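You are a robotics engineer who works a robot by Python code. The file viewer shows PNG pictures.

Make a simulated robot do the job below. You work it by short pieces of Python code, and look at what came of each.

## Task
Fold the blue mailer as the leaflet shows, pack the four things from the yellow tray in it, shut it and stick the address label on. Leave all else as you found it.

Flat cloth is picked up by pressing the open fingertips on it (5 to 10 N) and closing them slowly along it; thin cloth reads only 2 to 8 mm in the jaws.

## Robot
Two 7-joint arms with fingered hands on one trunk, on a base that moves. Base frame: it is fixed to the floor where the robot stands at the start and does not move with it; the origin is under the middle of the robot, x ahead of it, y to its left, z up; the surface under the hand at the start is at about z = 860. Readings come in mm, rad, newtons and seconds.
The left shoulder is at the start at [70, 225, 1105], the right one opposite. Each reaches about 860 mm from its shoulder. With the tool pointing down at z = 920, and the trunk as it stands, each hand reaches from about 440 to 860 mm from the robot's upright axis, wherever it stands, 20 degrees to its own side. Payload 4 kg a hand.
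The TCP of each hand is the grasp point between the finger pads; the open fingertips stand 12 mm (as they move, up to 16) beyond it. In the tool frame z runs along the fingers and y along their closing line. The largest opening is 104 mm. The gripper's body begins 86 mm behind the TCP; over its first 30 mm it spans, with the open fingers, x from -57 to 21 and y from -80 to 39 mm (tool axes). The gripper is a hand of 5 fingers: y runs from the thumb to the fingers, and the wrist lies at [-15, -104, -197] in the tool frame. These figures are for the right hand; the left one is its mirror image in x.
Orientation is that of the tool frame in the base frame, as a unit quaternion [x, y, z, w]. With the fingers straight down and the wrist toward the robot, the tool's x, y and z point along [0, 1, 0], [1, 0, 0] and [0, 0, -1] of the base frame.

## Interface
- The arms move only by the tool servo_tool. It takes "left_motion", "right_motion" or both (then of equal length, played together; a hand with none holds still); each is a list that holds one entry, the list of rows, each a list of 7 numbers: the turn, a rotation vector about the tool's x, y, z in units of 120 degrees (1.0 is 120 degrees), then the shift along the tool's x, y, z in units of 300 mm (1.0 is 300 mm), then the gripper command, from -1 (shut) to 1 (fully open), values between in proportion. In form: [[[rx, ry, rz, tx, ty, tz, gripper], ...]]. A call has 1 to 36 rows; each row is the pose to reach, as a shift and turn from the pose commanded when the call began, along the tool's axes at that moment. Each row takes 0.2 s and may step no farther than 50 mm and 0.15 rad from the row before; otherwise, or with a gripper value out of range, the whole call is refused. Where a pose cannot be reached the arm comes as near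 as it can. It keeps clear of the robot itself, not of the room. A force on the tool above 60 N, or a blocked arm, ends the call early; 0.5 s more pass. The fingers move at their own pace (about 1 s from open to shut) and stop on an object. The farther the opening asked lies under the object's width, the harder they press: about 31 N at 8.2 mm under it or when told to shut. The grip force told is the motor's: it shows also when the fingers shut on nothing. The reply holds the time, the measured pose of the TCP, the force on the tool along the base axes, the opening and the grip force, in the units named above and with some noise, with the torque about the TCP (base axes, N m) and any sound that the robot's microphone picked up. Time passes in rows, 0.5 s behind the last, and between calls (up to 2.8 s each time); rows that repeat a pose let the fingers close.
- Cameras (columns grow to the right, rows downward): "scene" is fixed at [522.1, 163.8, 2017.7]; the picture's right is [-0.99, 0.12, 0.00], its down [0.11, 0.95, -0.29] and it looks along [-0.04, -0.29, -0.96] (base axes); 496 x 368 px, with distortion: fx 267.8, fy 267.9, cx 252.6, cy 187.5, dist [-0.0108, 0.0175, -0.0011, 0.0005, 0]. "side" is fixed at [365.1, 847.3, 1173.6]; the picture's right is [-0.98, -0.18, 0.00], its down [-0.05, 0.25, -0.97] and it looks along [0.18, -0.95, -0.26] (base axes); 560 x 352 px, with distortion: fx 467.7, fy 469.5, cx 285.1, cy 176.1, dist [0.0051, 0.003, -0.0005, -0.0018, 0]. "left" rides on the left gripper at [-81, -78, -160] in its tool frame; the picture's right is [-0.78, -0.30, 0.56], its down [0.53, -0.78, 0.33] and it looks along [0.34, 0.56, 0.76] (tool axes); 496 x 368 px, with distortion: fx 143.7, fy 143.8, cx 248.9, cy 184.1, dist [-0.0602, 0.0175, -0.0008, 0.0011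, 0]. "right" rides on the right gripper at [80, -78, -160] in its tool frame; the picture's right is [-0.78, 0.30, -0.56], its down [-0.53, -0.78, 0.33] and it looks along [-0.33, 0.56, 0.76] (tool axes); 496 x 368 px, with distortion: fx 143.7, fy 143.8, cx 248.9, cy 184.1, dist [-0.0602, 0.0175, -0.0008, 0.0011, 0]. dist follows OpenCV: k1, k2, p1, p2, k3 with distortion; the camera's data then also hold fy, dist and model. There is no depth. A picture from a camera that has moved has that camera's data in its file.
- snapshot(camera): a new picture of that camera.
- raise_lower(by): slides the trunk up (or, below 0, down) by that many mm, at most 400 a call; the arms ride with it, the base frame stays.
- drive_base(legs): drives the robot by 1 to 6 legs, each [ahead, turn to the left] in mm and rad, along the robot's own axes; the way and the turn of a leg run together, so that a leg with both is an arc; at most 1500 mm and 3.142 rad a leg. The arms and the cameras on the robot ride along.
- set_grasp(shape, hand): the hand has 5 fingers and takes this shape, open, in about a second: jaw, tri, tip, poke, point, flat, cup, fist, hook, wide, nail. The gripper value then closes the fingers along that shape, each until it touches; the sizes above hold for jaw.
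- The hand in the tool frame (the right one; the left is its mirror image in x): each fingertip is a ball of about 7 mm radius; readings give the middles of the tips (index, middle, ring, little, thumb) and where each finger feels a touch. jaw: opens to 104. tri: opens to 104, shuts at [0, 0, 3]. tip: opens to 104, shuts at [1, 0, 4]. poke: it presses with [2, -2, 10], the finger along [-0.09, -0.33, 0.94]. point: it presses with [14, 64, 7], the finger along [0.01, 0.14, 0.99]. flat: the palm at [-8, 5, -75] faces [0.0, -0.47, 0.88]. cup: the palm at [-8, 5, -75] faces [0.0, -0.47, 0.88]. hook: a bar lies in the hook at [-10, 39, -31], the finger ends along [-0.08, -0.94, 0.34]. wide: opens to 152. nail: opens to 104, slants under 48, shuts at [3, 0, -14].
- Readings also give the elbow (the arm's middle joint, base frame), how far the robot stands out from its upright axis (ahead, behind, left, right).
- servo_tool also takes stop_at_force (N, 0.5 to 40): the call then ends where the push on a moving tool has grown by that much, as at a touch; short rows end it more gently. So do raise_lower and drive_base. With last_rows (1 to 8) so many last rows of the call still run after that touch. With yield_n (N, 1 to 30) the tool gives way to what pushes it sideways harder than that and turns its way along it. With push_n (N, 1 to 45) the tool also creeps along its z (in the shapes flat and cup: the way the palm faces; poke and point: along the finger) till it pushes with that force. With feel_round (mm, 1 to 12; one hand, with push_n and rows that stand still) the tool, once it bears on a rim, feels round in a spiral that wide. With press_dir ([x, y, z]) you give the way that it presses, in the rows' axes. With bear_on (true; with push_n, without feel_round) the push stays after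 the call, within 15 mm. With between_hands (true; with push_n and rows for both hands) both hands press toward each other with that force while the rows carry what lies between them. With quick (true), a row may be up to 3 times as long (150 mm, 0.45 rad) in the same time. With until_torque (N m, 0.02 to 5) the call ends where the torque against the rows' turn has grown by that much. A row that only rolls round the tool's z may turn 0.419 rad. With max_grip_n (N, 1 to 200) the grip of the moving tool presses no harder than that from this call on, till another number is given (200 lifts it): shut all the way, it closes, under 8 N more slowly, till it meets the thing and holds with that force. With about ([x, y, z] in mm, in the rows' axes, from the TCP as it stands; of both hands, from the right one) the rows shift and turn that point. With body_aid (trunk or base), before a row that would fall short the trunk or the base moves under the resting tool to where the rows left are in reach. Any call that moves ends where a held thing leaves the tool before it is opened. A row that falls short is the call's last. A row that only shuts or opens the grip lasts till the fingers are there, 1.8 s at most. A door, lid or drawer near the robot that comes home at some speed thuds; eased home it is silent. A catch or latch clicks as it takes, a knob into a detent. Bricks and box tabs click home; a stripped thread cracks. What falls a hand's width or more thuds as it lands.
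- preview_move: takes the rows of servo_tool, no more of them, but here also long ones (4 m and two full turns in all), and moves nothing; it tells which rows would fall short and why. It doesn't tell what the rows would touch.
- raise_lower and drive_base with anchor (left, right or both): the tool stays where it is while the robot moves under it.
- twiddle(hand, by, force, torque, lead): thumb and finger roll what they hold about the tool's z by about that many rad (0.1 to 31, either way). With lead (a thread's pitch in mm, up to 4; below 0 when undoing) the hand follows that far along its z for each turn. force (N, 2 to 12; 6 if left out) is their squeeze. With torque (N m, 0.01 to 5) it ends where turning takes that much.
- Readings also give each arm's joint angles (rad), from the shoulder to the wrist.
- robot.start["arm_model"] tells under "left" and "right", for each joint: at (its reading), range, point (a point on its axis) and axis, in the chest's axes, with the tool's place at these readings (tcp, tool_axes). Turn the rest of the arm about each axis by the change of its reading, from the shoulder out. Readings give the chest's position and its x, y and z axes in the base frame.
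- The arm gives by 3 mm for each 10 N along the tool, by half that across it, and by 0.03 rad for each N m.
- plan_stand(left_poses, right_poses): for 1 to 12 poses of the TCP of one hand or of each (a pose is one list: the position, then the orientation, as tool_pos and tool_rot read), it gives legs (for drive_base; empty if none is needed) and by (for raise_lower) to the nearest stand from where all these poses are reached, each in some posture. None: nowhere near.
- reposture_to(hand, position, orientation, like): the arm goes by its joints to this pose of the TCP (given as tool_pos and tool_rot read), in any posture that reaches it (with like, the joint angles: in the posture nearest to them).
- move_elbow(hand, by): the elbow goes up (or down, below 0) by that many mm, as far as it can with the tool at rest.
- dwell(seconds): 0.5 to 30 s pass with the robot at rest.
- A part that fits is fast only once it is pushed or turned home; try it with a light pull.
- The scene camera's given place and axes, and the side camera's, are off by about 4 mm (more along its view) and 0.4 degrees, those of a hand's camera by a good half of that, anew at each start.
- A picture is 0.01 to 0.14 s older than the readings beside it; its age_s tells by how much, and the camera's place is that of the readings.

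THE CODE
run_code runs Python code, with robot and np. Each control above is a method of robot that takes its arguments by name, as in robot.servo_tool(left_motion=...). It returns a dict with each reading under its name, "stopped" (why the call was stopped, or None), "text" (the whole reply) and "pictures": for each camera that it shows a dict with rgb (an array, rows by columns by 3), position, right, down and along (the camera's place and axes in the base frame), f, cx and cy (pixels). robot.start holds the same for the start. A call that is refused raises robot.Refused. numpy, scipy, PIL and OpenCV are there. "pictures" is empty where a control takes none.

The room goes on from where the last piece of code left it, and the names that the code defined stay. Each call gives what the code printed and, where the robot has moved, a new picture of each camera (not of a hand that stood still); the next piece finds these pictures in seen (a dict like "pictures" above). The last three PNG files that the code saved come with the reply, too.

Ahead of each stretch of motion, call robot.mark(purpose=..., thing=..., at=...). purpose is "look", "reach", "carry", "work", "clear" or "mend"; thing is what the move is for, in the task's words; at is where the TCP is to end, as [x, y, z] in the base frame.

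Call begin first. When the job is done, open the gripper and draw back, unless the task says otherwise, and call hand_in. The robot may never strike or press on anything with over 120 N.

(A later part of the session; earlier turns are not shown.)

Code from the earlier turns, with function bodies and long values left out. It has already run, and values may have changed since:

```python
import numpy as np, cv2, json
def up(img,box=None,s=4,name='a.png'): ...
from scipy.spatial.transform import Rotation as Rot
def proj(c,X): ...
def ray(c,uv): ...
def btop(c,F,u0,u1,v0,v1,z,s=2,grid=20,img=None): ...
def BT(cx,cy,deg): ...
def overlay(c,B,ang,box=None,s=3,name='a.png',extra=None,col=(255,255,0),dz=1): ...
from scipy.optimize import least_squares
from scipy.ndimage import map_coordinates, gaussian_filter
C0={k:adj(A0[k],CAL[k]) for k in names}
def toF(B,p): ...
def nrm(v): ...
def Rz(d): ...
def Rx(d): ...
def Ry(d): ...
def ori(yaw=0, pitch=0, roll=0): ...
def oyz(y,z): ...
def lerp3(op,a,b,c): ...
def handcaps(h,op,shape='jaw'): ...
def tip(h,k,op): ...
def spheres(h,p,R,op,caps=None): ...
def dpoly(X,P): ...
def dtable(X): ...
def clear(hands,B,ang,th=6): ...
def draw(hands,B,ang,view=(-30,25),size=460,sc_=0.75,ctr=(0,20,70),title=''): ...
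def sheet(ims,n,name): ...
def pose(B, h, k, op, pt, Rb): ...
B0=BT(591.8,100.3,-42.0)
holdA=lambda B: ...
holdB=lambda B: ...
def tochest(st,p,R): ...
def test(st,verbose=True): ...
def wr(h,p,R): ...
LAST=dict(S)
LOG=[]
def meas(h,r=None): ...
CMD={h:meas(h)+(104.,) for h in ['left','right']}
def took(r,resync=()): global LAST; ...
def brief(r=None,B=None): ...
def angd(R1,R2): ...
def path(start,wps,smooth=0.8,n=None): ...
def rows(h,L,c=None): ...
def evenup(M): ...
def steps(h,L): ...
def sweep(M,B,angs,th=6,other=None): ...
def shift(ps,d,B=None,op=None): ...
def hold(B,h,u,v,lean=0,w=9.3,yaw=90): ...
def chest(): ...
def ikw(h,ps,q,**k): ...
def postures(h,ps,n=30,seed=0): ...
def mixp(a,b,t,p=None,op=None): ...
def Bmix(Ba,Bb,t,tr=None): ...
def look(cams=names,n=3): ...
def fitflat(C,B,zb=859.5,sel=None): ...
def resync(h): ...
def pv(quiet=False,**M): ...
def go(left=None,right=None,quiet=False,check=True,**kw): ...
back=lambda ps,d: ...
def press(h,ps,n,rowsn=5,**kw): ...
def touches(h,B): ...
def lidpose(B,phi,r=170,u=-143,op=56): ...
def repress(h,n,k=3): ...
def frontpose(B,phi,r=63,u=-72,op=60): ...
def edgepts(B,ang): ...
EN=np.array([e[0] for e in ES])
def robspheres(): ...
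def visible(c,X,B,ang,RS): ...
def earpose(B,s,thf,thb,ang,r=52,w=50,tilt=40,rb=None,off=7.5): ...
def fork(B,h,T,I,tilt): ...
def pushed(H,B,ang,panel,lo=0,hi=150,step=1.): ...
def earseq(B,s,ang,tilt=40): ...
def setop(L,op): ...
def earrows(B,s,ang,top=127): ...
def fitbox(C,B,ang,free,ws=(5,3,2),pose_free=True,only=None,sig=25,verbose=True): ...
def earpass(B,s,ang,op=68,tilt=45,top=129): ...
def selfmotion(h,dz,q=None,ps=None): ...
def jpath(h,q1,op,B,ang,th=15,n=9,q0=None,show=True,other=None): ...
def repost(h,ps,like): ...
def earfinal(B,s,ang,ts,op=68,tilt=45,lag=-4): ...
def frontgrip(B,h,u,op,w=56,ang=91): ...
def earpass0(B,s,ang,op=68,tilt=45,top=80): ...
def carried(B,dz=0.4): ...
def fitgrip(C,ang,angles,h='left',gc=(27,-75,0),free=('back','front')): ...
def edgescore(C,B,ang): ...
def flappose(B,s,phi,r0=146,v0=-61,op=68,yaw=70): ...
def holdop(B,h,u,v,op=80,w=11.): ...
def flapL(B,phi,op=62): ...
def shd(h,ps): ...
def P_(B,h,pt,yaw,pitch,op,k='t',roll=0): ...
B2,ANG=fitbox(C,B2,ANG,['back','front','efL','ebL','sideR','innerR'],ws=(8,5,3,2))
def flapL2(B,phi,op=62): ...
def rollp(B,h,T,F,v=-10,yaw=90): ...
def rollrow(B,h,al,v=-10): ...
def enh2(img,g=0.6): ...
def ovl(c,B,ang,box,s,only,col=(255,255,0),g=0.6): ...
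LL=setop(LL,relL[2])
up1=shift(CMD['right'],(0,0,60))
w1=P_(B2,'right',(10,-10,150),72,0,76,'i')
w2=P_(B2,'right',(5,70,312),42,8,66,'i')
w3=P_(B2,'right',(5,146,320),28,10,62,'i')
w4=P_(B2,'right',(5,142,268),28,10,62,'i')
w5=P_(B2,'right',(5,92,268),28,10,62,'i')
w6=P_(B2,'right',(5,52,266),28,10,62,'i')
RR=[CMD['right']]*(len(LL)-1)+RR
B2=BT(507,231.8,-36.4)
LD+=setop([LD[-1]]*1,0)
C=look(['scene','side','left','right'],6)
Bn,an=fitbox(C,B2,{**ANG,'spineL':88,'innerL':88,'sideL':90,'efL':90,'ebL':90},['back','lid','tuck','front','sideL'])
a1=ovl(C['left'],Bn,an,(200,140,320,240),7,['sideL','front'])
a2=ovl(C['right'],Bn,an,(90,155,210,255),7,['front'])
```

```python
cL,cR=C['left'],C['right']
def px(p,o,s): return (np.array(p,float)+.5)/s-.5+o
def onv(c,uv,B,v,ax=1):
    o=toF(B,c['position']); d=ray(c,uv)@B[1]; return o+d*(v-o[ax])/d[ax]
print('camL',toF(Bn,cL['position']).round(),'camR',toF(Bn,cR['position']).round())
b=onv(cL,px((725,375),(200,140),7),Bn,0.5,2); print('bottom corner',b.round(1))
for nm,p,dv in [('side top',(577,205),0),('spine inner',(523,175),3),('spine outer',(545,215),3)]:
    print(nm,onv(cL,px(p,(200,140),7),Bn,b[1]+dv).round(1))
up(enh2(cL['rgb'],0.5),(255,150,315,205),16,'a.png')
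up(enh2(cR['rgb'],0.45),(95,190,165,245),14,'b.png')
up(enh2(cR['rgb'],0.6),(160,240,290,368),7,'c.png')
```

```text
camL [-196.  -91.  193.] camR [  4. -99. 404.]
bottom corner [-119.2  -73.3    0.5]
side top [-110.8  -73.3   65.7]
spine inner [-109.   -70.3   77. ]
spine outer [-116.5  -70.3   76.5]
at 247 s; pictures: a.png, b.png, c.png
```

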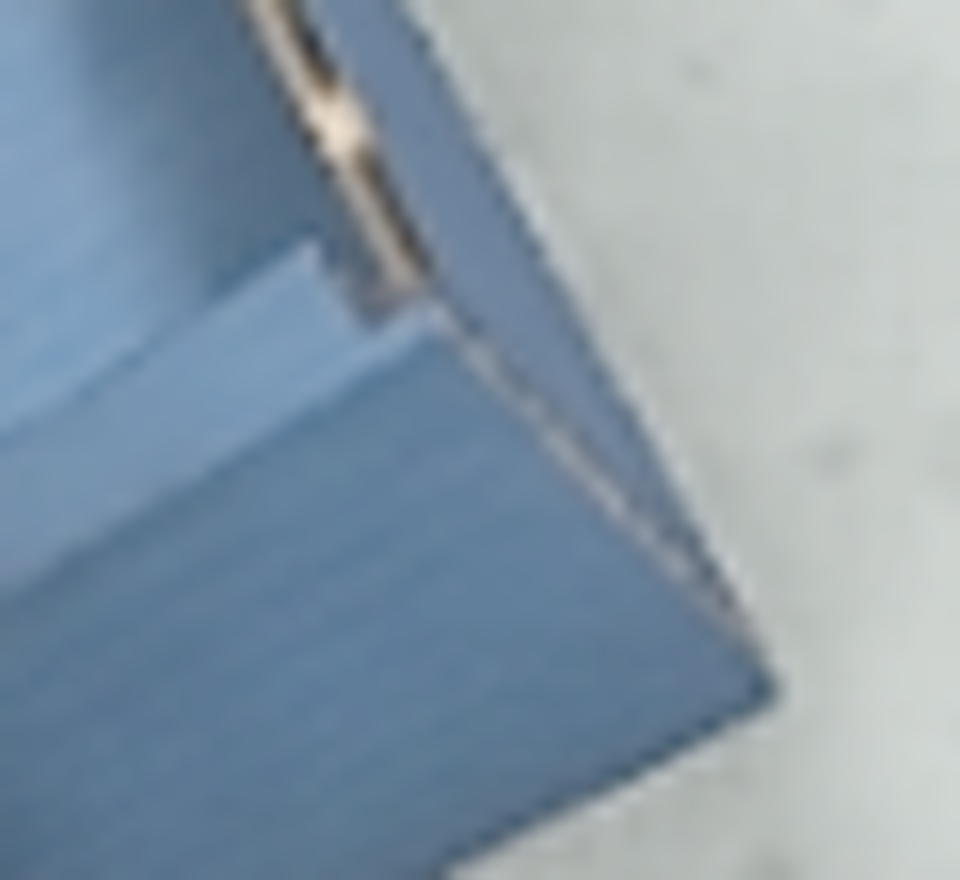

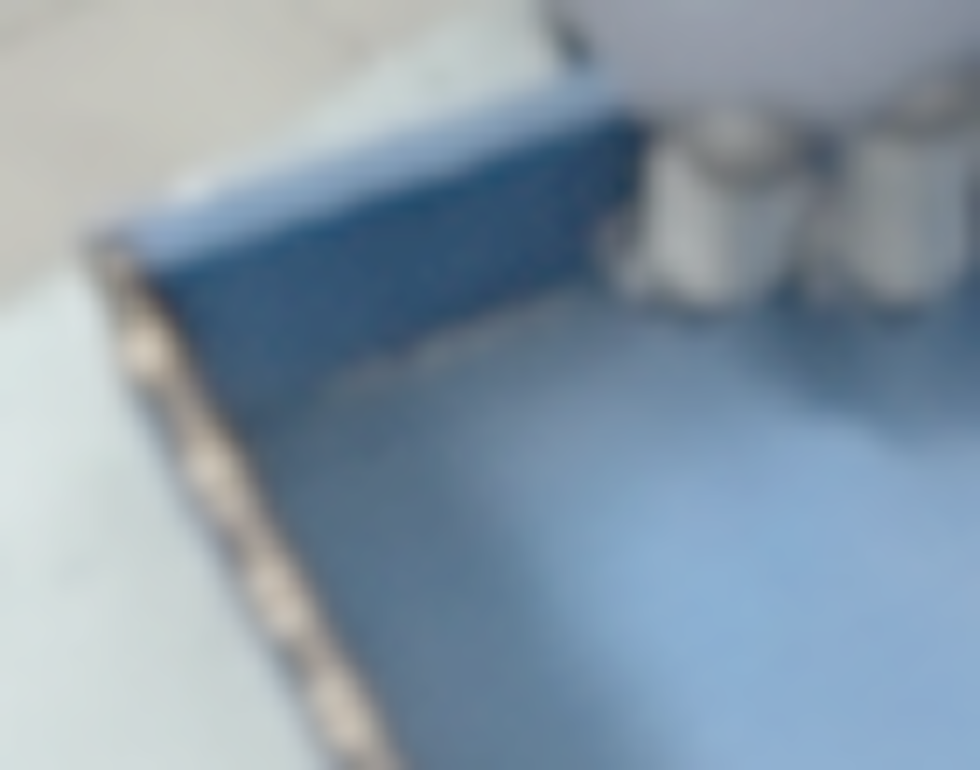

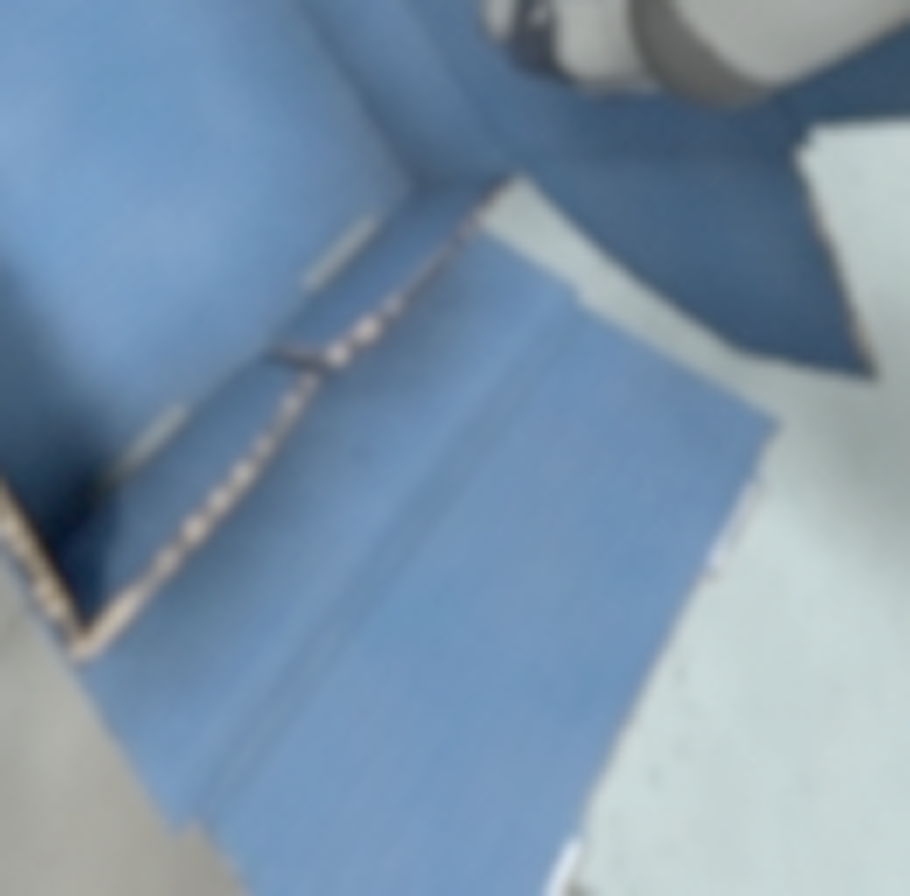

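```python
def prof(c,B,w,us,vs):
    U,V=np.meshgrid(us,vs); X=np.stack([U,V,np.full_like(U,w)],-1).reshape(-1,3)@B[1].T+B[0]; uv=proj(c,X)
    return np.stack([map_coordinates(c['rgb'][...,k].astype(float),[uv[:,1],uv[:,0]],order=3).reshape(U.shape) for k in range(3)],-1)
us=np.arange(-135,-70,0.25); vs=np.arange(-80,-15,0.25)
ims=[enh2(prof(c,Bn,78.,us,vs)[::-1].clip(0,255)) for c in (cL,cR,C['scene'])]
ims=[cv2.resize(i,None,fx=2,fy=2) for i in ims]
for im in ims:
    for u_ in range(-130,-70,10): x_=int((u_+135)*8); cv2.line(im,(x_,0),(x_,14),(255,0,0),1); cv2.putText(im,str(u_),(x_-15,26),0,0.4,(255,0,0),1)
sheet(ims,3,'a.png')
for nm,c in (('L',cL),('R',cR)):
    p=prof(c,Bn,78.,us,np.arange(-62,-42,1.)).mean(0); g=np.linalg.norm(np.gradient(p,axis=0),axis=1)
    pk=[i for i in range(2,len(us)-2) if g[i]==g[max(0,i-6):i+7].max() and g[i]>0.5]
    print(nm,[(us[i],round(g[i],1)) for i in pk])
```

```text
L [(np.float64(-134.0), np.float64(0.7)), (np.float64(-130.75), np.float64(0.7)), (np.float64(-128.5), np.float64(0.6)), (np.float64(-124.75), np.float64(0.8)), (np.float64(-119.25), np.float64(5.6)), (np.float64(-108.25), np.float64(4.6)), (np.float64(-104.25), np.float64(0.7)), (np.float64(-102.0), np.float64(0.9)), (np.float64(-99.75), np.float64(1.0)), (np.float64(-90.0), np.float64(0.5)), (np.float64(-85.5), np.float64(0.5)), (np.float64(-80.75), np.float64(0.8)), (np.float64(-71.5), np.float64(0.7))]
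R [(np.float64(-125.5), np.float64(1.2)), (np.float64(-119.0), np.float64(5.1)), (np.float64(-112.5), np.float64(5.2)), (np.float64(-90.25), np.float64(1.7)), (np.float64(-83.25), np.float64(0.5)), (np.float64(-78.25), np.float64(0.8)), (np.float64(-72.5), np.float64(0.6))]
at 247 s; pictures: a.png
```

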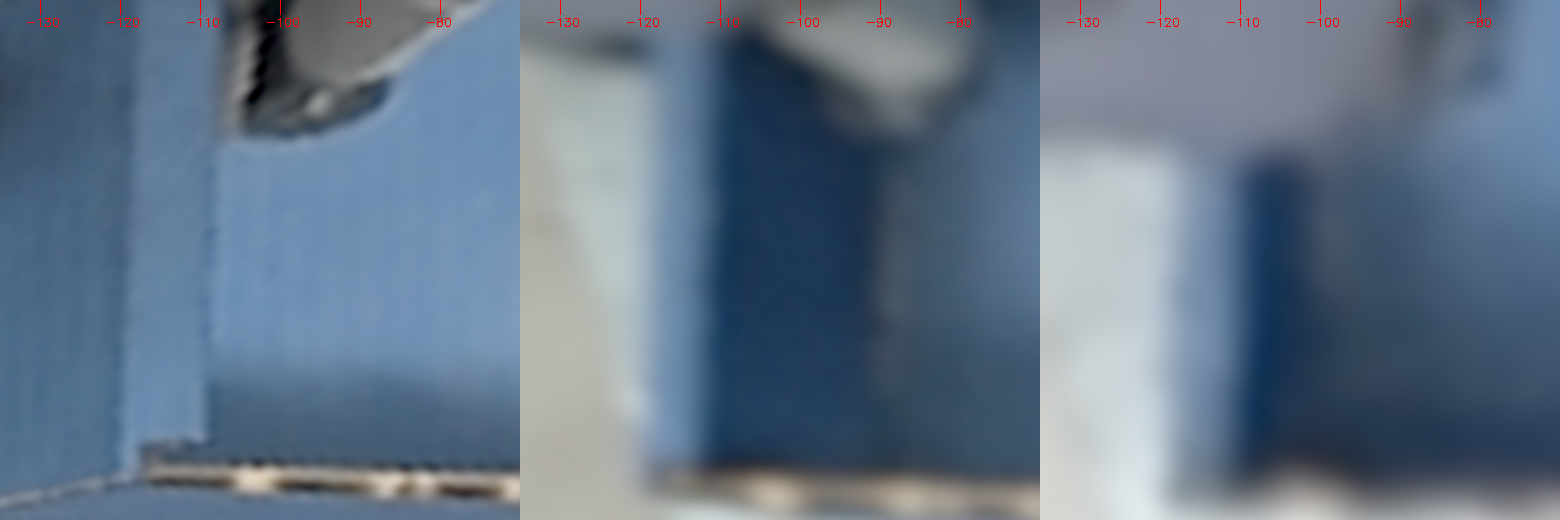

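```python
p0=CMD['left']; tp=p0[0]+p0[1]@np.array([0,-5,0.])
def pitched(ps,deg,about):
    R=ps[1]@Rot.from_rotvec([np.radians(deg),0,0]).as_matrix(); return (about+R@(ps[1].T@(ps[0]-about)),R,ps[2])
t_=pitched(p0,6,tp); print('y axis now',(p0[1][:,1]@B2[1]).round(2),'after',(t_[1][:,1]@B2[1]).round(2))
L=[shift(pitched(p0,6*k/4,tp),(0,0,-4.0*k/4)) for k in (1,2,3,4)]
assert (L[-1][1][:,1]@B2[1])[2]<-0.05
robot.mark(purpose='work',thing='left inner side wall of the blue mailer',at=L[-1][0].round().tolist())
r=go(left=L)
touches('left',Bn)
```

```text
y axis now [1. 0. 0.] after [ 0.99  0.   -0.1 ]
t 248.6 stopped: None
  left pos [566.5 329.2 895.2] err [-0.8 -1.2  7.8] 0.7deg F [-4.3, -0.3, 16.0] T [-0.11, 0.11, -0.11] w 14.5 gf 24.9 q [ 0.62  0.72 -0.59  1.66  1.44 -1.64 -1.22]
  right pos [ 511.8  196.4 1119.5] err [ 1.2 -0.4 -3.3] 0.4deg F [0.8, -1.1, -0.4] T [0.0, 0.01, -0.01] w 62.5 gf 0.0 q [ 2.22  0.14 -1.96  2.01  1.18 -1.1   1.79]
  > left_touch: [[-4.8, 8.2, 3.3], [11.3, 9.5, 2.9], [27.6, 8.0, 0.4], [43.2, 9.2, -12.6], [-0.3, -1.7, 0.3]]
  > right_touch: [[10.3, 33.4, 5.5], -, -, -, -]
  > left joints allow a turn about the tool's z of: [2.269, -3.142]
left touch in box: [[-107.2, -12.4, 31.1], [-106.1, 3.7, 31.5], [-107.7, 19.9, 34.2], [-105.5, 35.5, 47.2], [-116.8, -8.1, 35.1]]
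left tips in box: [[-103.6, -12.2, 31.1], [-102.8, 3.6, 32.6], [-100.0, 19.5, 35.1], [-100.6, 34.6, 46.5], [-121.8, -9.2, 35.2]]
at 249 s; pictures: scene, left, side
```

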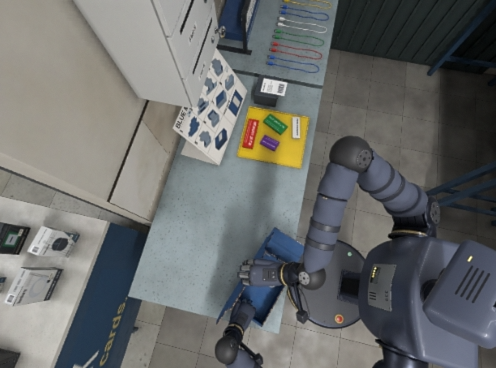

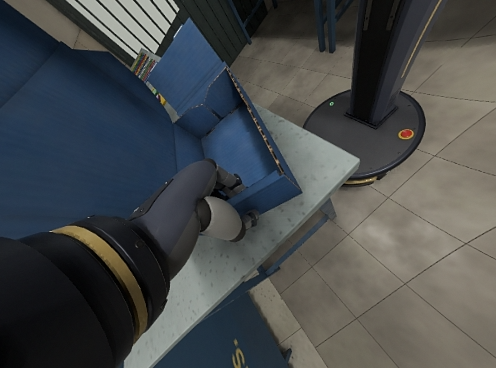

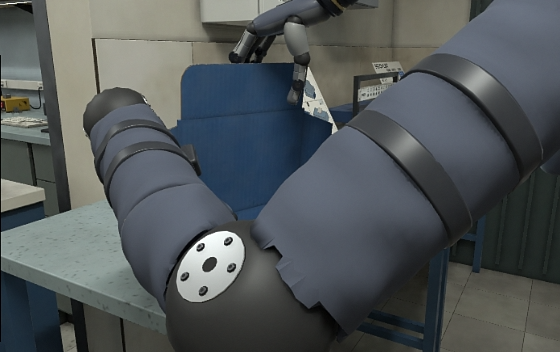

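```python
C=look(['scene','side','left','right'],8)
def spineprof(C,Bn,us=np.arange(-135,-70,0.25),vr=(-62,-42),name='a.png'):
    ims=[enh2(prof(C[k],Bn,78.,us,np.arange(-80,-15,0.25))[::-1].clip(0,255)) for k in ('left','right','scene')]
    ims=[cv2.resize(i,None,fx=2,fy=2) for i in ims]
    for im in ims:
        for u_ in range(int(us[0])+5,int(us[-1]),10): x_=int((u_-us[0])*8); cv2.line(im,(x_,0),(x_,14),(255,0,0),1); cv2.putText(im,str(u_),(x_-15,26),0,0.4,(255,0,0),1)
    sheet(ims,3,name)
    for nm in ('left','right'):
        c=C[nm]; p=prof(c,Bn,78.,us,np.arange(*vr,1.)).mean(0); g=np.linalg.norm(np.gradient(p,axis=0),axis=1)
        pk=[i for i in range(2,len(us)-2) if g[i]==g[max(0,i-6):i+7].max() and g[i]>1.0]
        print(nm,toF(Bn,c['position']).round(),[(float(us[i]),float(round(g[i],1))) for i in pk])
spineprof(C,Bn)
up(enh2(btop(C['right'],(Bn[0],Bn[1][:,0],Bn[1][:,1]),-135,135,-90,90,2,s=5,grid=10),0.5),None,1,'b.png')
print([l for t in LOG for l in t.split('\n') if 'sound' in l or 'click' in l or 'hear' in l])
```

```text
left [-176.  -91.  200.] [(-125.0, 1.0), (-118.0, 6.9), (-107.75, 6.6)]
right [   5. -101.  405.] [(-119.25, 4.1), (-112.25, 5.3), (-90.0, 1.6)]
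[]
at 249 s; pictures: a.png, b.png
```

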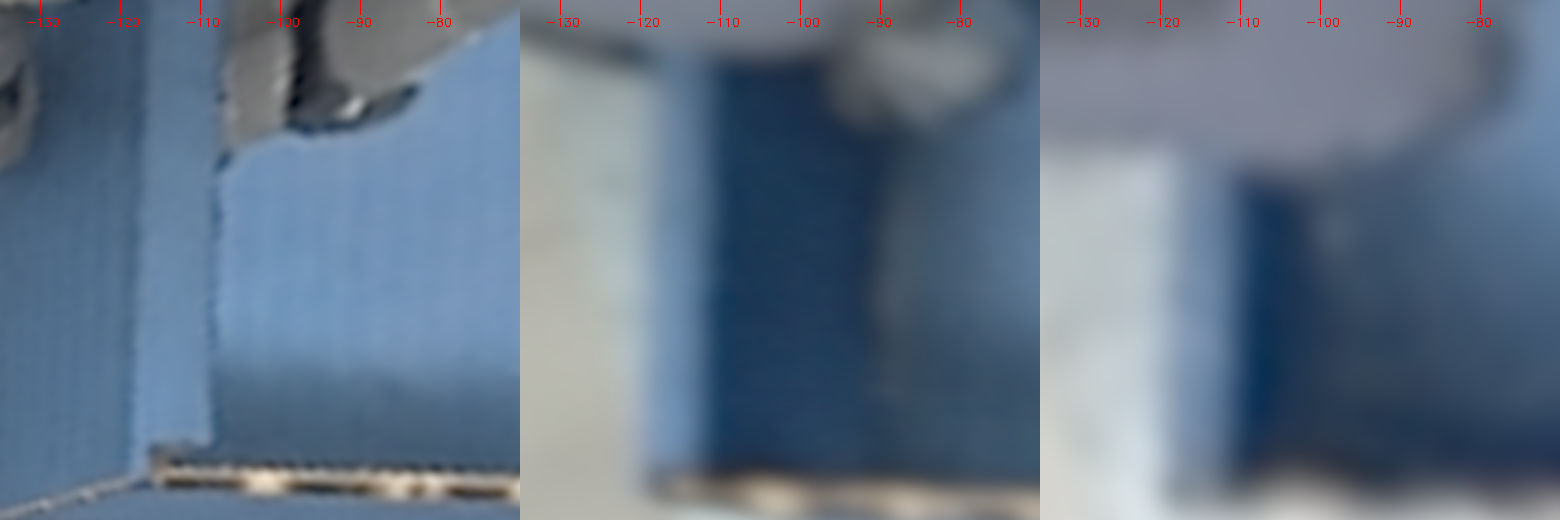

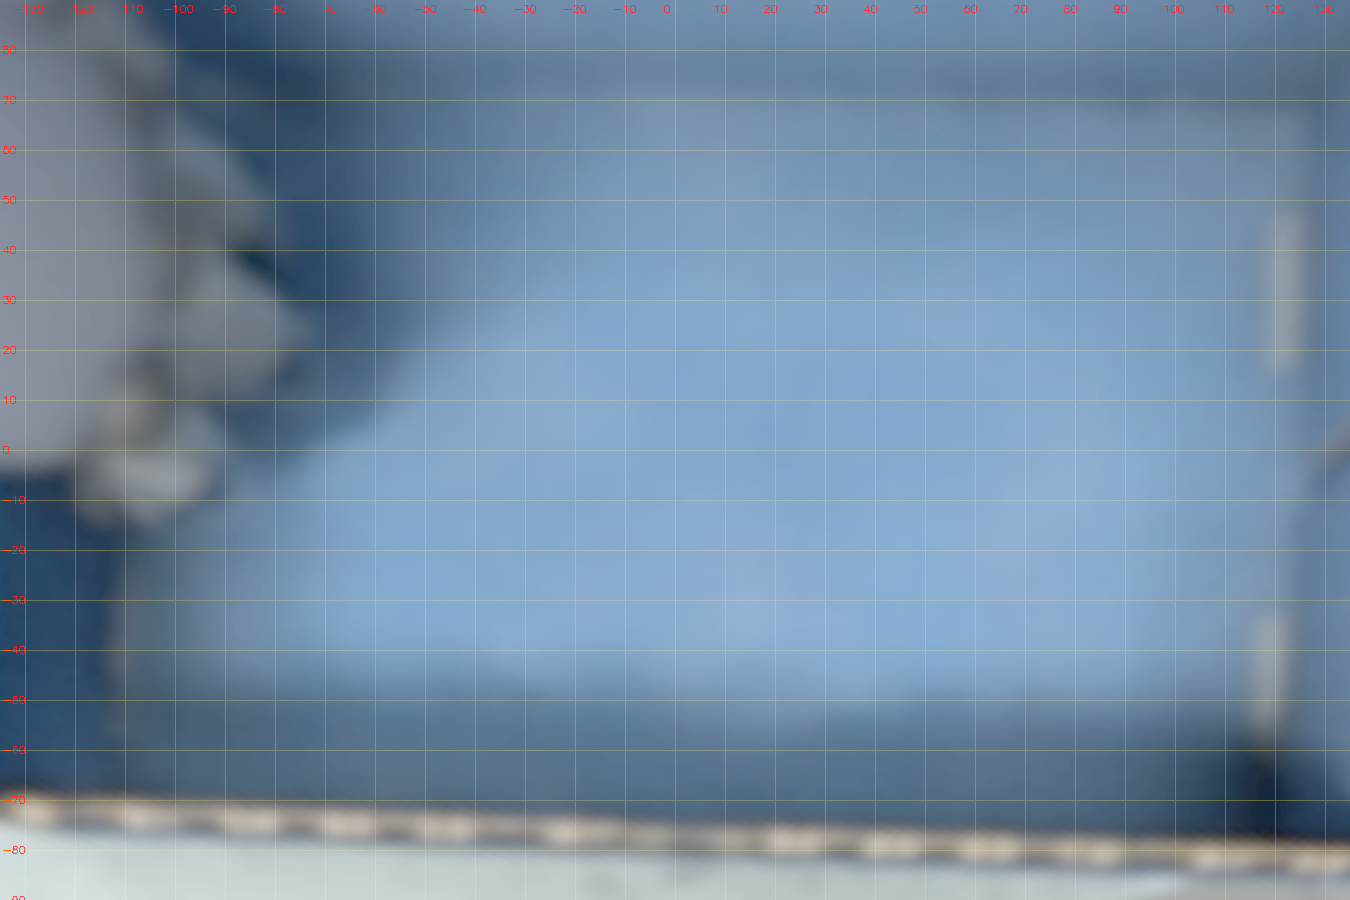

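```python
def fit6(C,B,ang,free,ws=(6,4,3,2),sig=25,verbose=True,only=None,tilt=True):
    RS=robspheres(); x0=np.r_[np.zeros(6),[ang.get(k,0) for k in free]].astype(float); x=x0.copy()
    def un(x): return (B[0]+B[1]@x[:3],B[1]@Rot.from_rotvec(np.radians(x[3:6])).as_matrix()),{**ang,**{k:float(v) for k,v in zip(free,x[6:])}}
    G={k:gaussian_filter(np.sqrt(c['rgb'].astype(float)),(0.6,0.6,0)) for k,c in C.items()}
    for w in ws:
        Bc,ac=un(x); X,D=edgepts(Bc,ac); M={}
        for k,c in C.items():
            uv=proj(c,X); Hh,Ww=c['rgb'].shape[:2]
            ok=visible(c,X,Bc,ac,RS)&(uv[:,0]>8)&(uv[:,0]<Ww-8)&(uv[:,1]>8)&(uv[:,1]<Hh-8)
            if only is not None: ok&=np.isin(EN,only)
            i=np.where(ok)[0]
            if len(i)==0: continue
            t=proj(c,X[i]+D[i])-uv[i]; t/=np.linalg.norm(t,axis=1)[:,None]+1e-9; n=np.c_[t[:,1],-t[:,0]]
            mmpx=np.linalg.norm(X[i]-c['position'],axis=1)/c['f']; ww=np.clip(w*1.5/mmpx,1.5,12)
            s=np.linspace(-1,1,41)[None]*(ww[:,None]+0.5); pts=uv[i][:,None]+s[...,None]*n[:,None]
            val=np.stack([sum(map_coordinates(G[k][...,ch],[pts[...,1]+e*t[:,1:2],pts[...,0]+e*t[:,0:1]],order=1) for e in (-1,0,1))/3 for ch in range(3)],-1)
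            g=np.linalg.norm(np.gradient(val,axis=1),axis=2)/(s[:,1:2]-s[:,0:1]); j=g.argmax(1); gm=g[np.arange(len(i)),j]
            kk=(j>1)&(j<39)&(gm>0.4)
            M[k]=(i[kk],pts[np.arange(len(i)),j][kk],n[kk],1/np.hypot(0.5,1.2/mmpx[kk]))
        def f(d):
            X,_=edgepts(*un(x+d)); r=[((proj(C[k],X[i])-p)*n).sum(1)*wt for k,(i,p,n,wt) in M.items()]
            return np.concatenate(r+[(x+d-x0)[:6]/30,(x+d-x0)[6:]/sig])
        tl=1 if tilt else 1e-4
        lim=np.r_[2*w,2*w,2*w*tl,w*tl,w*tl,w,np.full(len(free),1.5*w)]
        s=least_squares(f,np.zeros(len(x)),loss='cauchy',f_scale=1.2,bounds=(-lim,lim)); x=x+s.x
    Bc,ac=un(x)
    if verbose: print({k:len(m[0]) for k,m in M.items()},'d(u,v,w)',x[:3].round(1),'rot',x[3:6].round(1),{k:round(float(ac[k]),1) for k in free},'med',round(np.median(np.abs(s.fun)),2),'centre',Bc[0].round(1),'dir %.1f'%np.degrees(np.arctan2(Bc[1][1,1],Bc[1][0,1])))
    return Bc,ac
B6,a6=fit6(C,Bn,an,['back','lid','tuck','front','sideL','sideR','innerR'])
overlay(C['side'],B6,a6,(60,0,460,352),2,'a.png'); overlay(C['left'],B6,a6,None,2,'b.png'); overlay(C['right'],B6,a6,None,2,'c.png')
```

```text
{'scene': 254, 'side': 71, 'left': 380, 'right': 250} d(u,v,w) [ 5.5 -3.8 -1.2] rot [-0.6  0.2 -1.9] {'back': 90.0, 'lid': 6.1, 'tuck': -0.7, 'front': 90.4, 'sideL': 88.3, 'sideR': 66.4, 'innerR': -17.7} med 0.88 centre [496.3 231.  858.8] dir -39.3
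at 249 s; pictures: a.png, b.png, c.png
```

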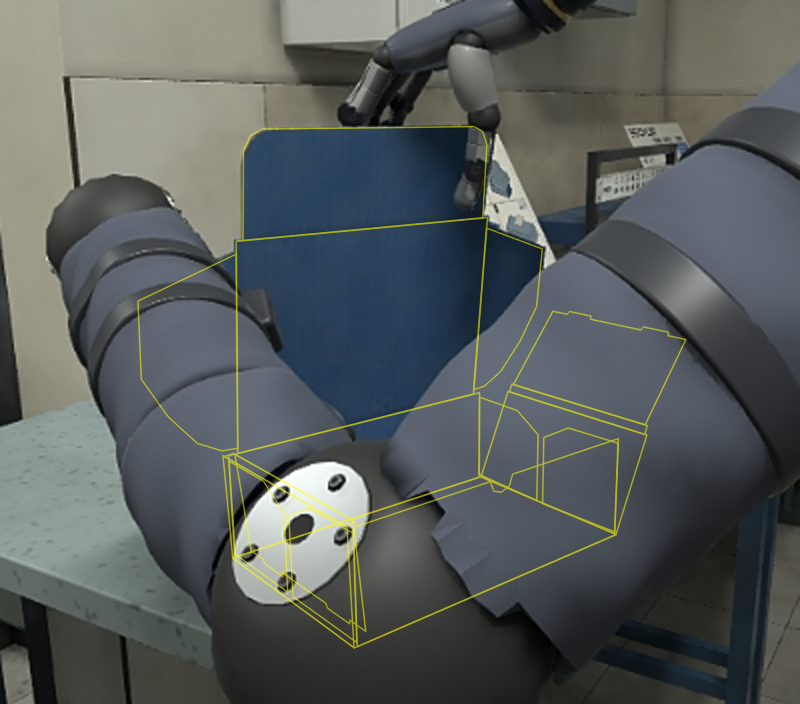

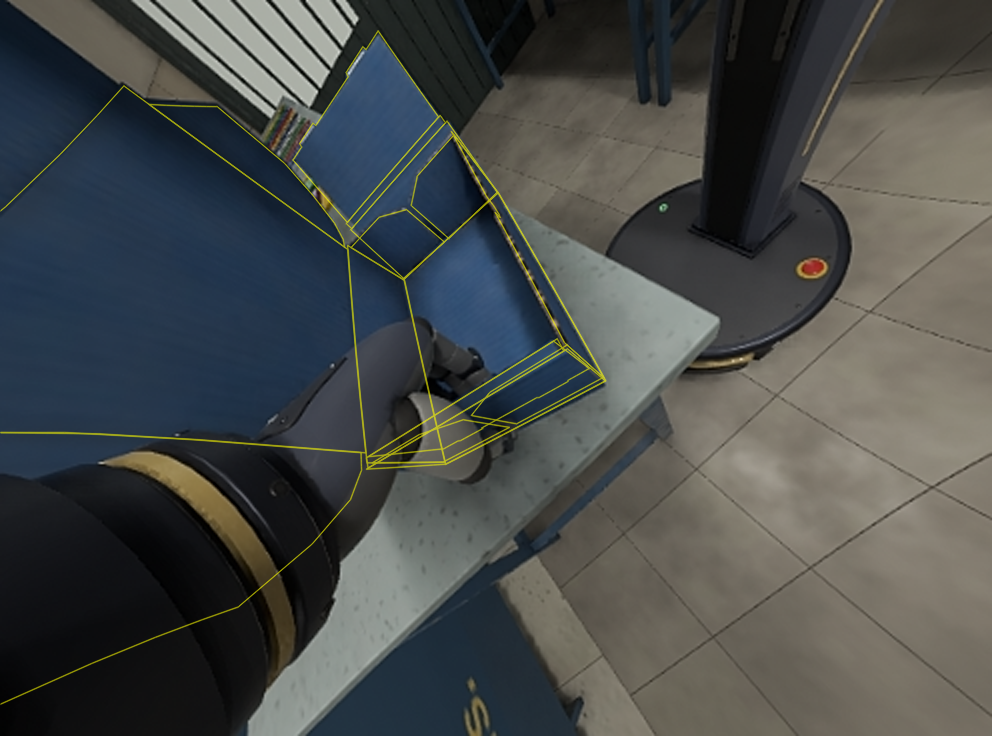

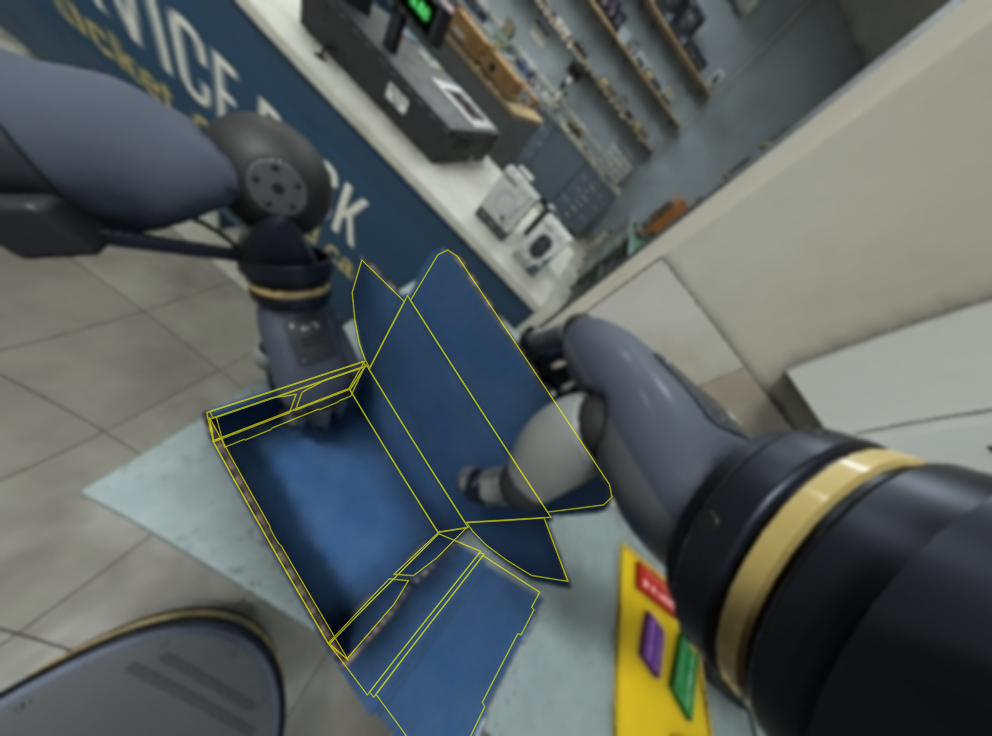

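```python
B6,a6=fit6(C,B6,{**a6,'sideR':57,'innerR':3,'efR':92,'ebR':92},['back','lid','tuck','front','sideL','sideR','innerR','efR','ebR'],ws=(3,2,2))
Bn,an=fitbox(C,BT(B6[0][0],B6[0][1],np.degrees(np.arctan2(B6[1][1,1],B6[1][0,1]))),a6,['back','lid','tuck','front','sideL','sideR','innerR','efR','ebR'],ws=(2,2))
spineprof(C,Bn); touches('left',Bn)
up(enh2(btop(C['right'],(Bn[0],Bn[1][:,0],Bn[1][:,1]),-135,135,-90,90,2,s=5,grid=10),0.5),None,1,'b.png')
for sg in (1,-1):
    us=np.arange(95,130,0.5)
    p=prof(C['right'],Bn,1.5,sg*us,np.arange(-50,-32,1.)).mean(0); print(sg,[(float(u_),int(a[0]),int(a[2])) for u_,a in zip(us[::2],p[::2])])
# the slots as seen earlier on the flat blank
up(enh2(btop(C0['side'],(B0[0],B0[1][:,0],B0[1][:,1]),-290,-90,-90,90,2.3,s=5,grid=10),0.6),None,1,'c.png')
```

```text
{'scene': 225, 'side': 71, 'left': 398, 'right': 300} d(u,v,w) [-0.5 -0.5  0.5] rot [-0.4 -0.1  0.1] {'back': 90.2, 'lid': 6.6, 'tuck': -1.2, 'front': 90.3, 'sideL': 88.5, 'sideR': 55.7, 'innerR': 0.5, 'efR': 91.2, 'ebR': 86.2} med 0.8 centre [496.3 231.7 859.3] dir -39.3
{'scene': 243, 'side': 76, 'left': 379, 'right': 320} pose [496.6 232.1 -39.1] {'back': 89.8, 'lid': 7.2, 'tuck': -0.2, 'front': 91.1, 'sideL': 88.9, 'sideR': 54.0, 'innerR': 3.8, 'efR': 90.4, 'ebR': 85.6} med 0.91
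left [-178.  -92.  200.] [(-128.0, 1.1), (-121.0, 7.5), (-110.75, 5.9)]
right [  4. -96. 405.] [(-122.25, 4.1), (-115.5, 5.4), (-93.25, 1.5)]
left touch in box: [[-111.4, -11.4, 31.1], [-110.8, 4.7, 31.5], [-112.8, 20.9, 34.2], [-111.1, 36.5, 47.2], [-121.1, -7.4, 35.1]]
left tips in box: [[-107.9, -11.1, 31.1], [-107.5, 4.8, 32.6], [-105.2, 20.7, 35.1], [-106.2, 35.8, 46.5], [-126.1, -8.6, 35.2]]
1 [(95.0, 36, 83), (96.0, 35, 81), (97.0, 35, 80), (98.0, 34, 78), (99.0, 34, 77), (100.0, 33, 76), (101.0, 33, 76), (102.0, 33, 75), (103.0, 32, 74), (104.0, 32, 73), (105.0, 32, 72), (106.0, 32, 71), (107.0, 32, 70), (108.0, 32, 69), (109.0, 32, 67), (110.0, 33, 66), (111.0, 35, 65), (112.0, 40, 66), (113.0, 44, 67), (114.0, 49, 68), (115.0, 51, 68), (116.0, 51, 66), (117.0, 47, 63), (118.0, 41, 59), (119.0, 35, 55), (120.0, 31, 53), (121.0, 28, 54), (122.0, 26, 56), (123.0, 26, 58), (124.0, 26, 61), (125.0, 27, 63), (126.0, 27, 65), (127.0, 28, 66), (128.0, 29, 68), (129.0, 30, 69)]
-1 [(95.0, 28, 64), (96.0, 27, 62), (97.0, 26, 61), (98.0, 26, 59), (99.0, 25, 57), (100.0, 24, 55), (101.0, 23, 53), (102.0, 22, 52), (103.0, 21, 50), (104.0, 20, 48), (105.0, 19, 47), (106.0, 19, 46), (107.0, 18, 44), (108.0, 18, 43), (109.0, 18, 42), (110.0, 18, 40), (111.0, 19, 40), (112.0, 20, 39), (113.0, 20, 38), (114.0, 19, 37), (115.0, 17, 34), (116.0, 14, 32), (117.0, 10, 29), (118.0, 8, 28), (119.0, 6, 28), (120.0, 6, 29), (121.0, 6, 30), (122.0, 6, 31), (123.0, 6, 32), (124.0, 6, 32), (125.0, 6, 33), (126.0, 6, 33), (127.0, 6, 33), (128.0, 6, 33), (129.0, 6, 33)]
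at 249 s; pictures: a.png, b.png, c.png
```

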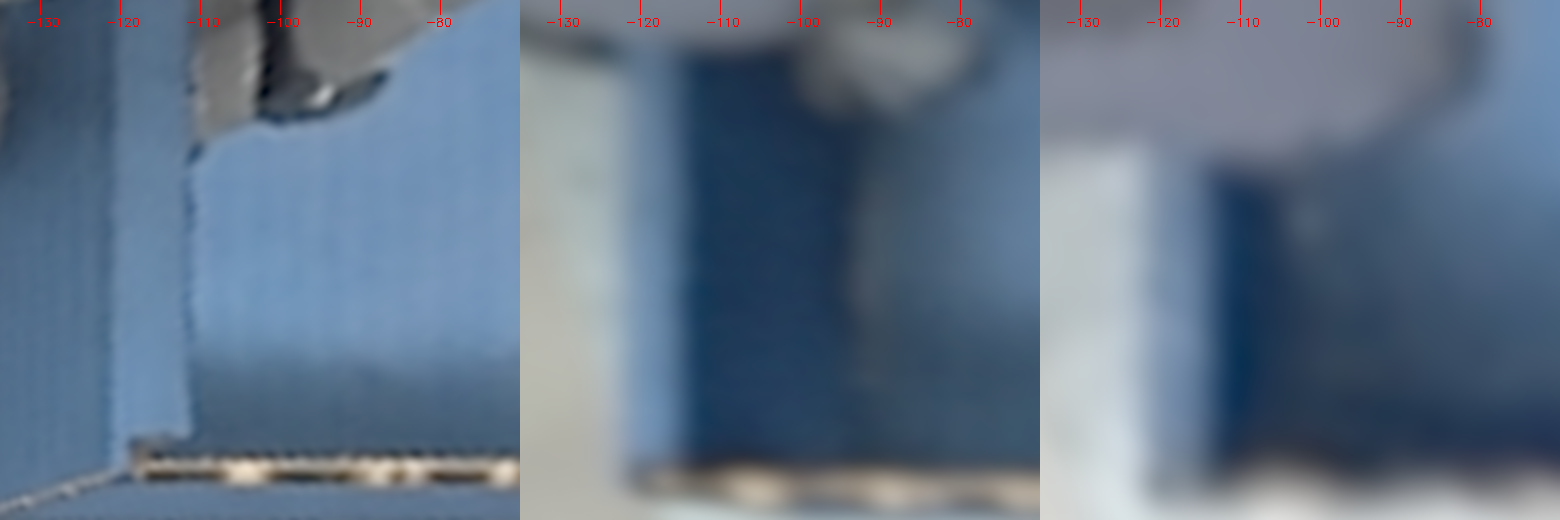

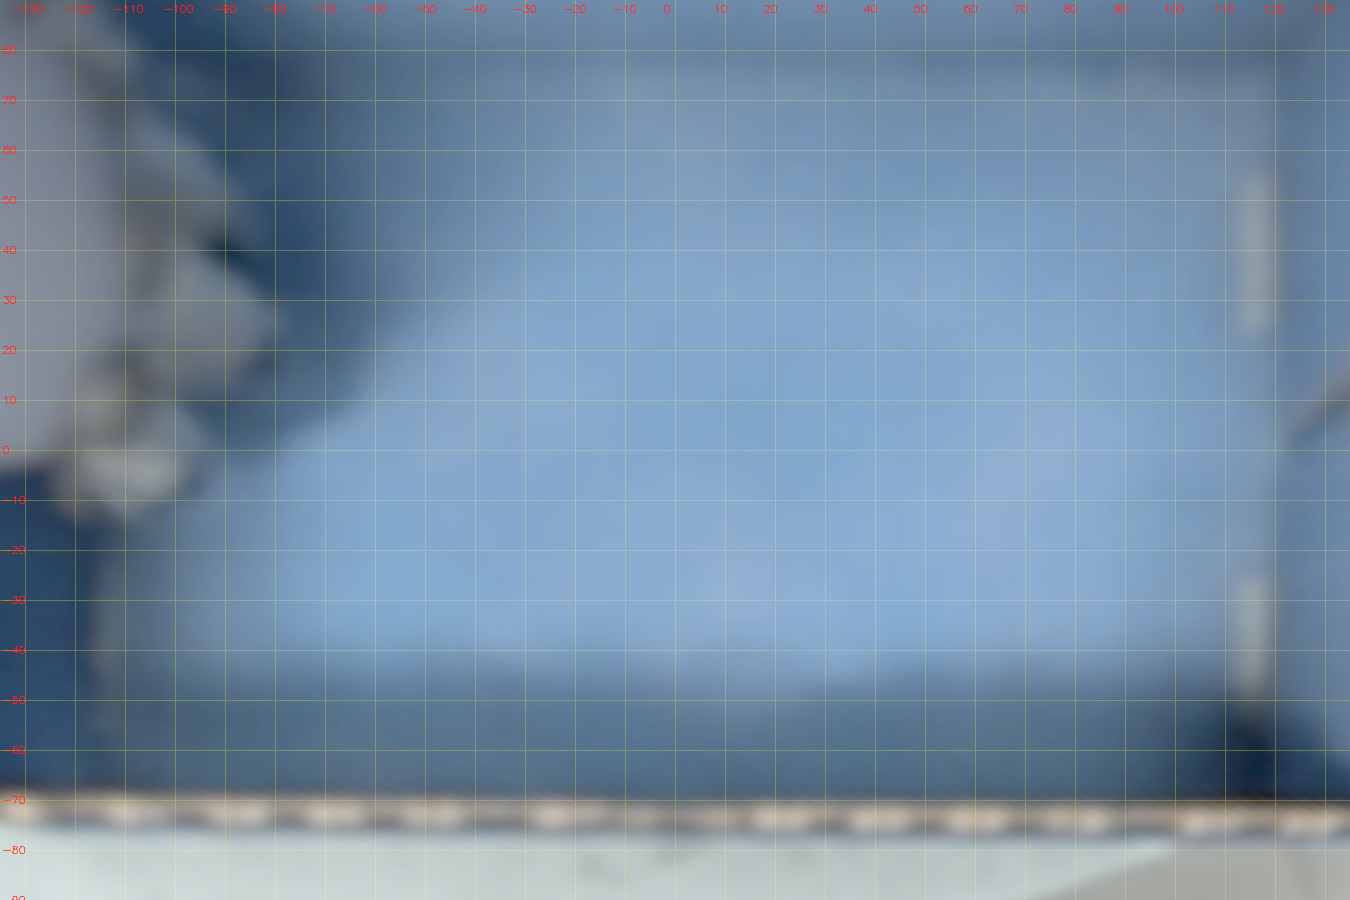

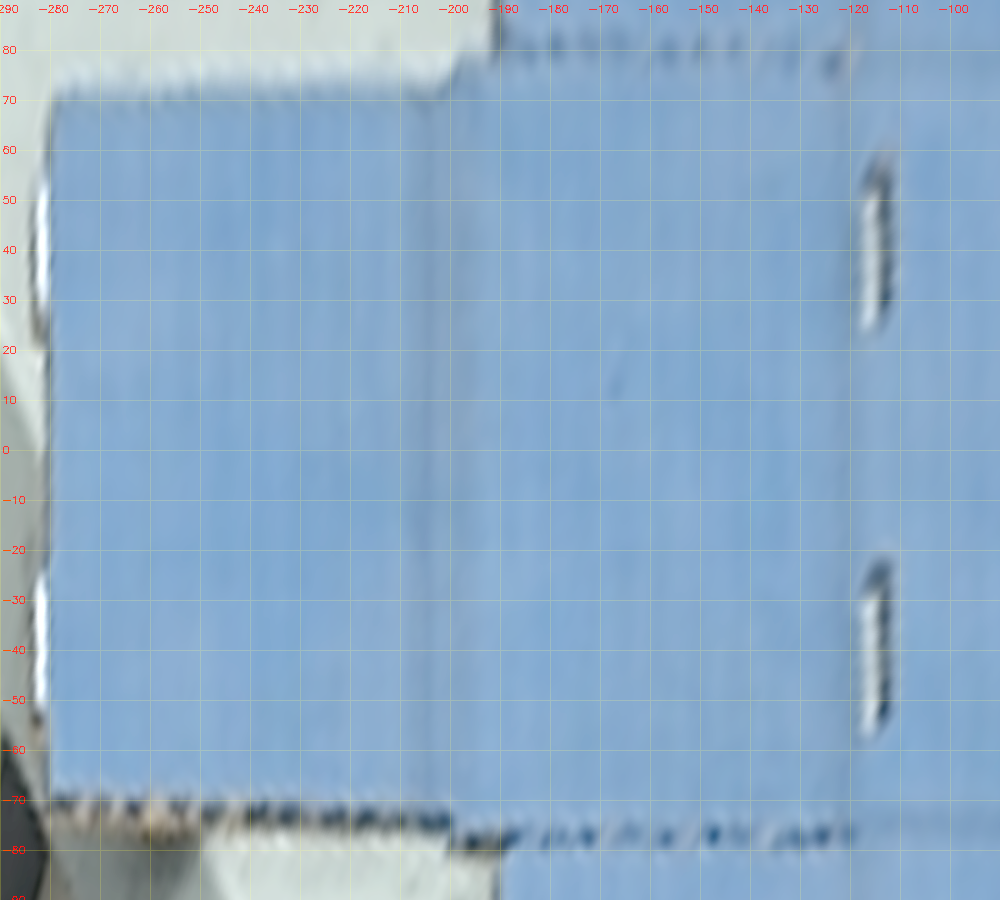

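```python
B2=Bn; ANG.update(an); ANG.update(spineL=90,innerL=90,efL=90,ebL=90)
e1=P_(B2,'left',(-116,-8,35),-90,0,13,None); e2=P_(B2,'left',(-115,-8,35),-90,0,22,None)
L=[mixp(CMD['left'],e1,0.5,op=13),e1,setop([e2],17)[0],e2]
print(steps('left',L),toF(B2,CMD['left'][0]))
robot.mark(purpose='work',thing='left inner side wall of the blue mailer',at=e2[0].round().tolist())
r=go(left=L)
touches('left',B2)
```

```text
(np.float64(4.539371711563986), np.float64(0.05737008543007367)) [-120.894   -7.178   27.398]
t 249.9 stopped: None
  left pos [564.2 326.6 892.6] err [ 1.3  0.2 -2.4] 0.2deg F [-0.9, 0.3, 1.4] T [-0.01, 0.01, 0.03] w 21.7 gf 0.0 q [ 0.61  0.71 -0.56  1.61  1.53 -1.66 -1.31]
  right pos [ 514.3  196.4 1119.5] err [ 3.7 -0.4 -3.3] 0.4deg F [0.5, -0.1, -0.2] T [0.03, 0.02, 0.0] w 62.5 gf 0.0 q [ 2.22  0.14 -1.96  2.01  1.18 -1.1   1.79]
  > left_touch: [[-5.2, 10.3, 3.7], -, -, -, [0.2, -5.3, 1.3]]
  > right_touch: [[9.7, 33.6, 3.7], -, -, -, -]
  > left joints allow a turn about the tool's z of: [2.094, -2.967]
left touch in box: [[-105.6, -12.4, 28.9], None, None, None, [-121.3, -7.0, 31.3]]
left tips in box: [[-100.5, -12.6, 29.7], [-99.0, 4.2, 29.4], [-98.9, 20.1, 33.6], [-99.9, 35.2, 45.1], [-127.3, -6.8, 31.8]]
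at 250 s; pictures: scene, left, side
```

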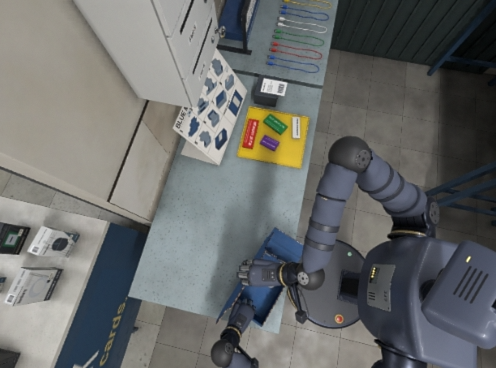

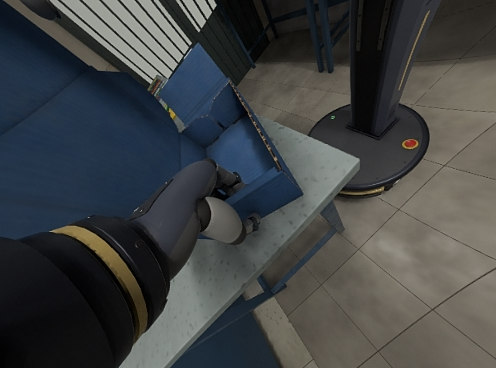

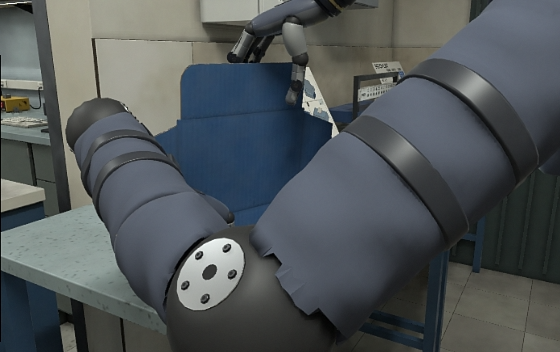

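```python
C=look(['scene','side','left','right'],10)
Bn,an=fitbox(C,B2,ANG,['back','lid','tuck','front','sideL'],ws=(3,2,2))
spineprof(C,Bn)
up(enh2(C['right']['rgb'],0.45),(95,170,195,245),12,'b.png')
up(enh2(C['left']['rgb'],0.5),(245,145,315,205),14,'c.png')
us=np.arange(95,125,0.5)
for vr in [(-50,-32),(-68,-60),(-22,-18)]:
    p=prof(C['right'],Bn,2.3,-us,np.arange(*vr,1.)).mean(0); print(vr,[(float(u_),int(a[0]),int(a[2])) for u_,a in zip(us[::2],p[::2])])
```

```text
{'scene': 240, 'side': 77, 'left': 354, 'right': 312} pose [497.  232.4 -39.5] {'back': 90.2, 'lid': 6.6, 'tuck': -2.9, 'front': 91.6, 'sideL': 88.9} med 0.55
left [-195.  -91.  193.] [(-123.0, 1.2), (-120.25, 5.6), (-109.25, 4.9)]
right [  2. -93. 404.] [(-128.0, 1.1), (-122.25, 4.8), (-116.0, 4.9), (-86.5, 1.4)]
(-50, -32) [(95.0, 26, 60), (96.0, 25, 58), (97.0, 25, 57), (98.0, 24, 56), (99.0, 24, 55), (100.0, 23, 53), (101.0, 22, 51), (102.0, 22, 50), (103.0, 21, 47), (104.0, 20, 45), (105.0, 19, 42), (106.0, 17, 40), (107.0, 14, 36), (108.0, 11, 33), (109.0, 8, 31), (110.0, 6, 30), (111.0, 6, 30), (112.0, 6, 30), (113.0, 6, 31), (114.0, 6, 31), (115.0, 6, 31), (116.0, 6, 32), (117.0, 6, 32), (118.0, 6, 32), (119.0, 6, 32), (120.0, 5, 32), (121.0, 5, 32), (122.0, 5, 32), (123.0, 5, 32), (124.0, 5, 32)]
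(-68, -60) [(95.0, 16, 38), (96.0, 16, 37), (97.0, 15, 36), (98.0, 15, 36), (99.0, 15, 35), (100.0, 15, 34), (101.0, 15, 33), (102.0, 14, 31), (103.0, 13, 30), (104.0, 13, 29), (105.0, 12, 28), (106.0, 12, 28), (107.0, 12, 28), (108.0, 12, 29), (109.0, 13, 30), (110.0, 13, 31), (111.0, 13, 32), (112.0, 13, 33), (113.0, 12, 33), (114.0, 12, 34), (115.0, 12, 35), (116.0, 12, 35), (117.0, 12, 36), (118.0, 12, 37), (119.0, 12, 37), (120.0, 12, 37), (121.0, 11, 36), (122.0, 11, 36), (123.0, 11, 35), (124.0, 11, 34)]
(-22, -18) [(95.0, 30, 67), (96.0, 29, 65), (97.0, 29, 64), (98.0, 28, 63), (99.0, 28, 62), (100.0, 28, 61), (101.0, 28, 59), (102.0, 27, 58), (103.0, 26, 56), (104.0, 24, 53), (105.0, 22, 50), (106.0, 19, 45), (107.0, 15, 41), (108.0, 11, 37), (109.0, 8, 33), (110.0, 6, 30), (111.0, 6, 29), (112.0, 5, 29), (113.0, 5, 29), (114.0, 5, 29), (115.0, 5, 28), (116.0, 4, 28), (117.0, 5, 28), (118.0, 5, 28), (119.0, 5, 28), (120.0, 5, 29), (121.0, 4, 29), (122.0, 5, 29), (123.0, 5, 29), (124.0, 5, 30)]
at 250 s; pictures: a.png, b.png, c.png
```

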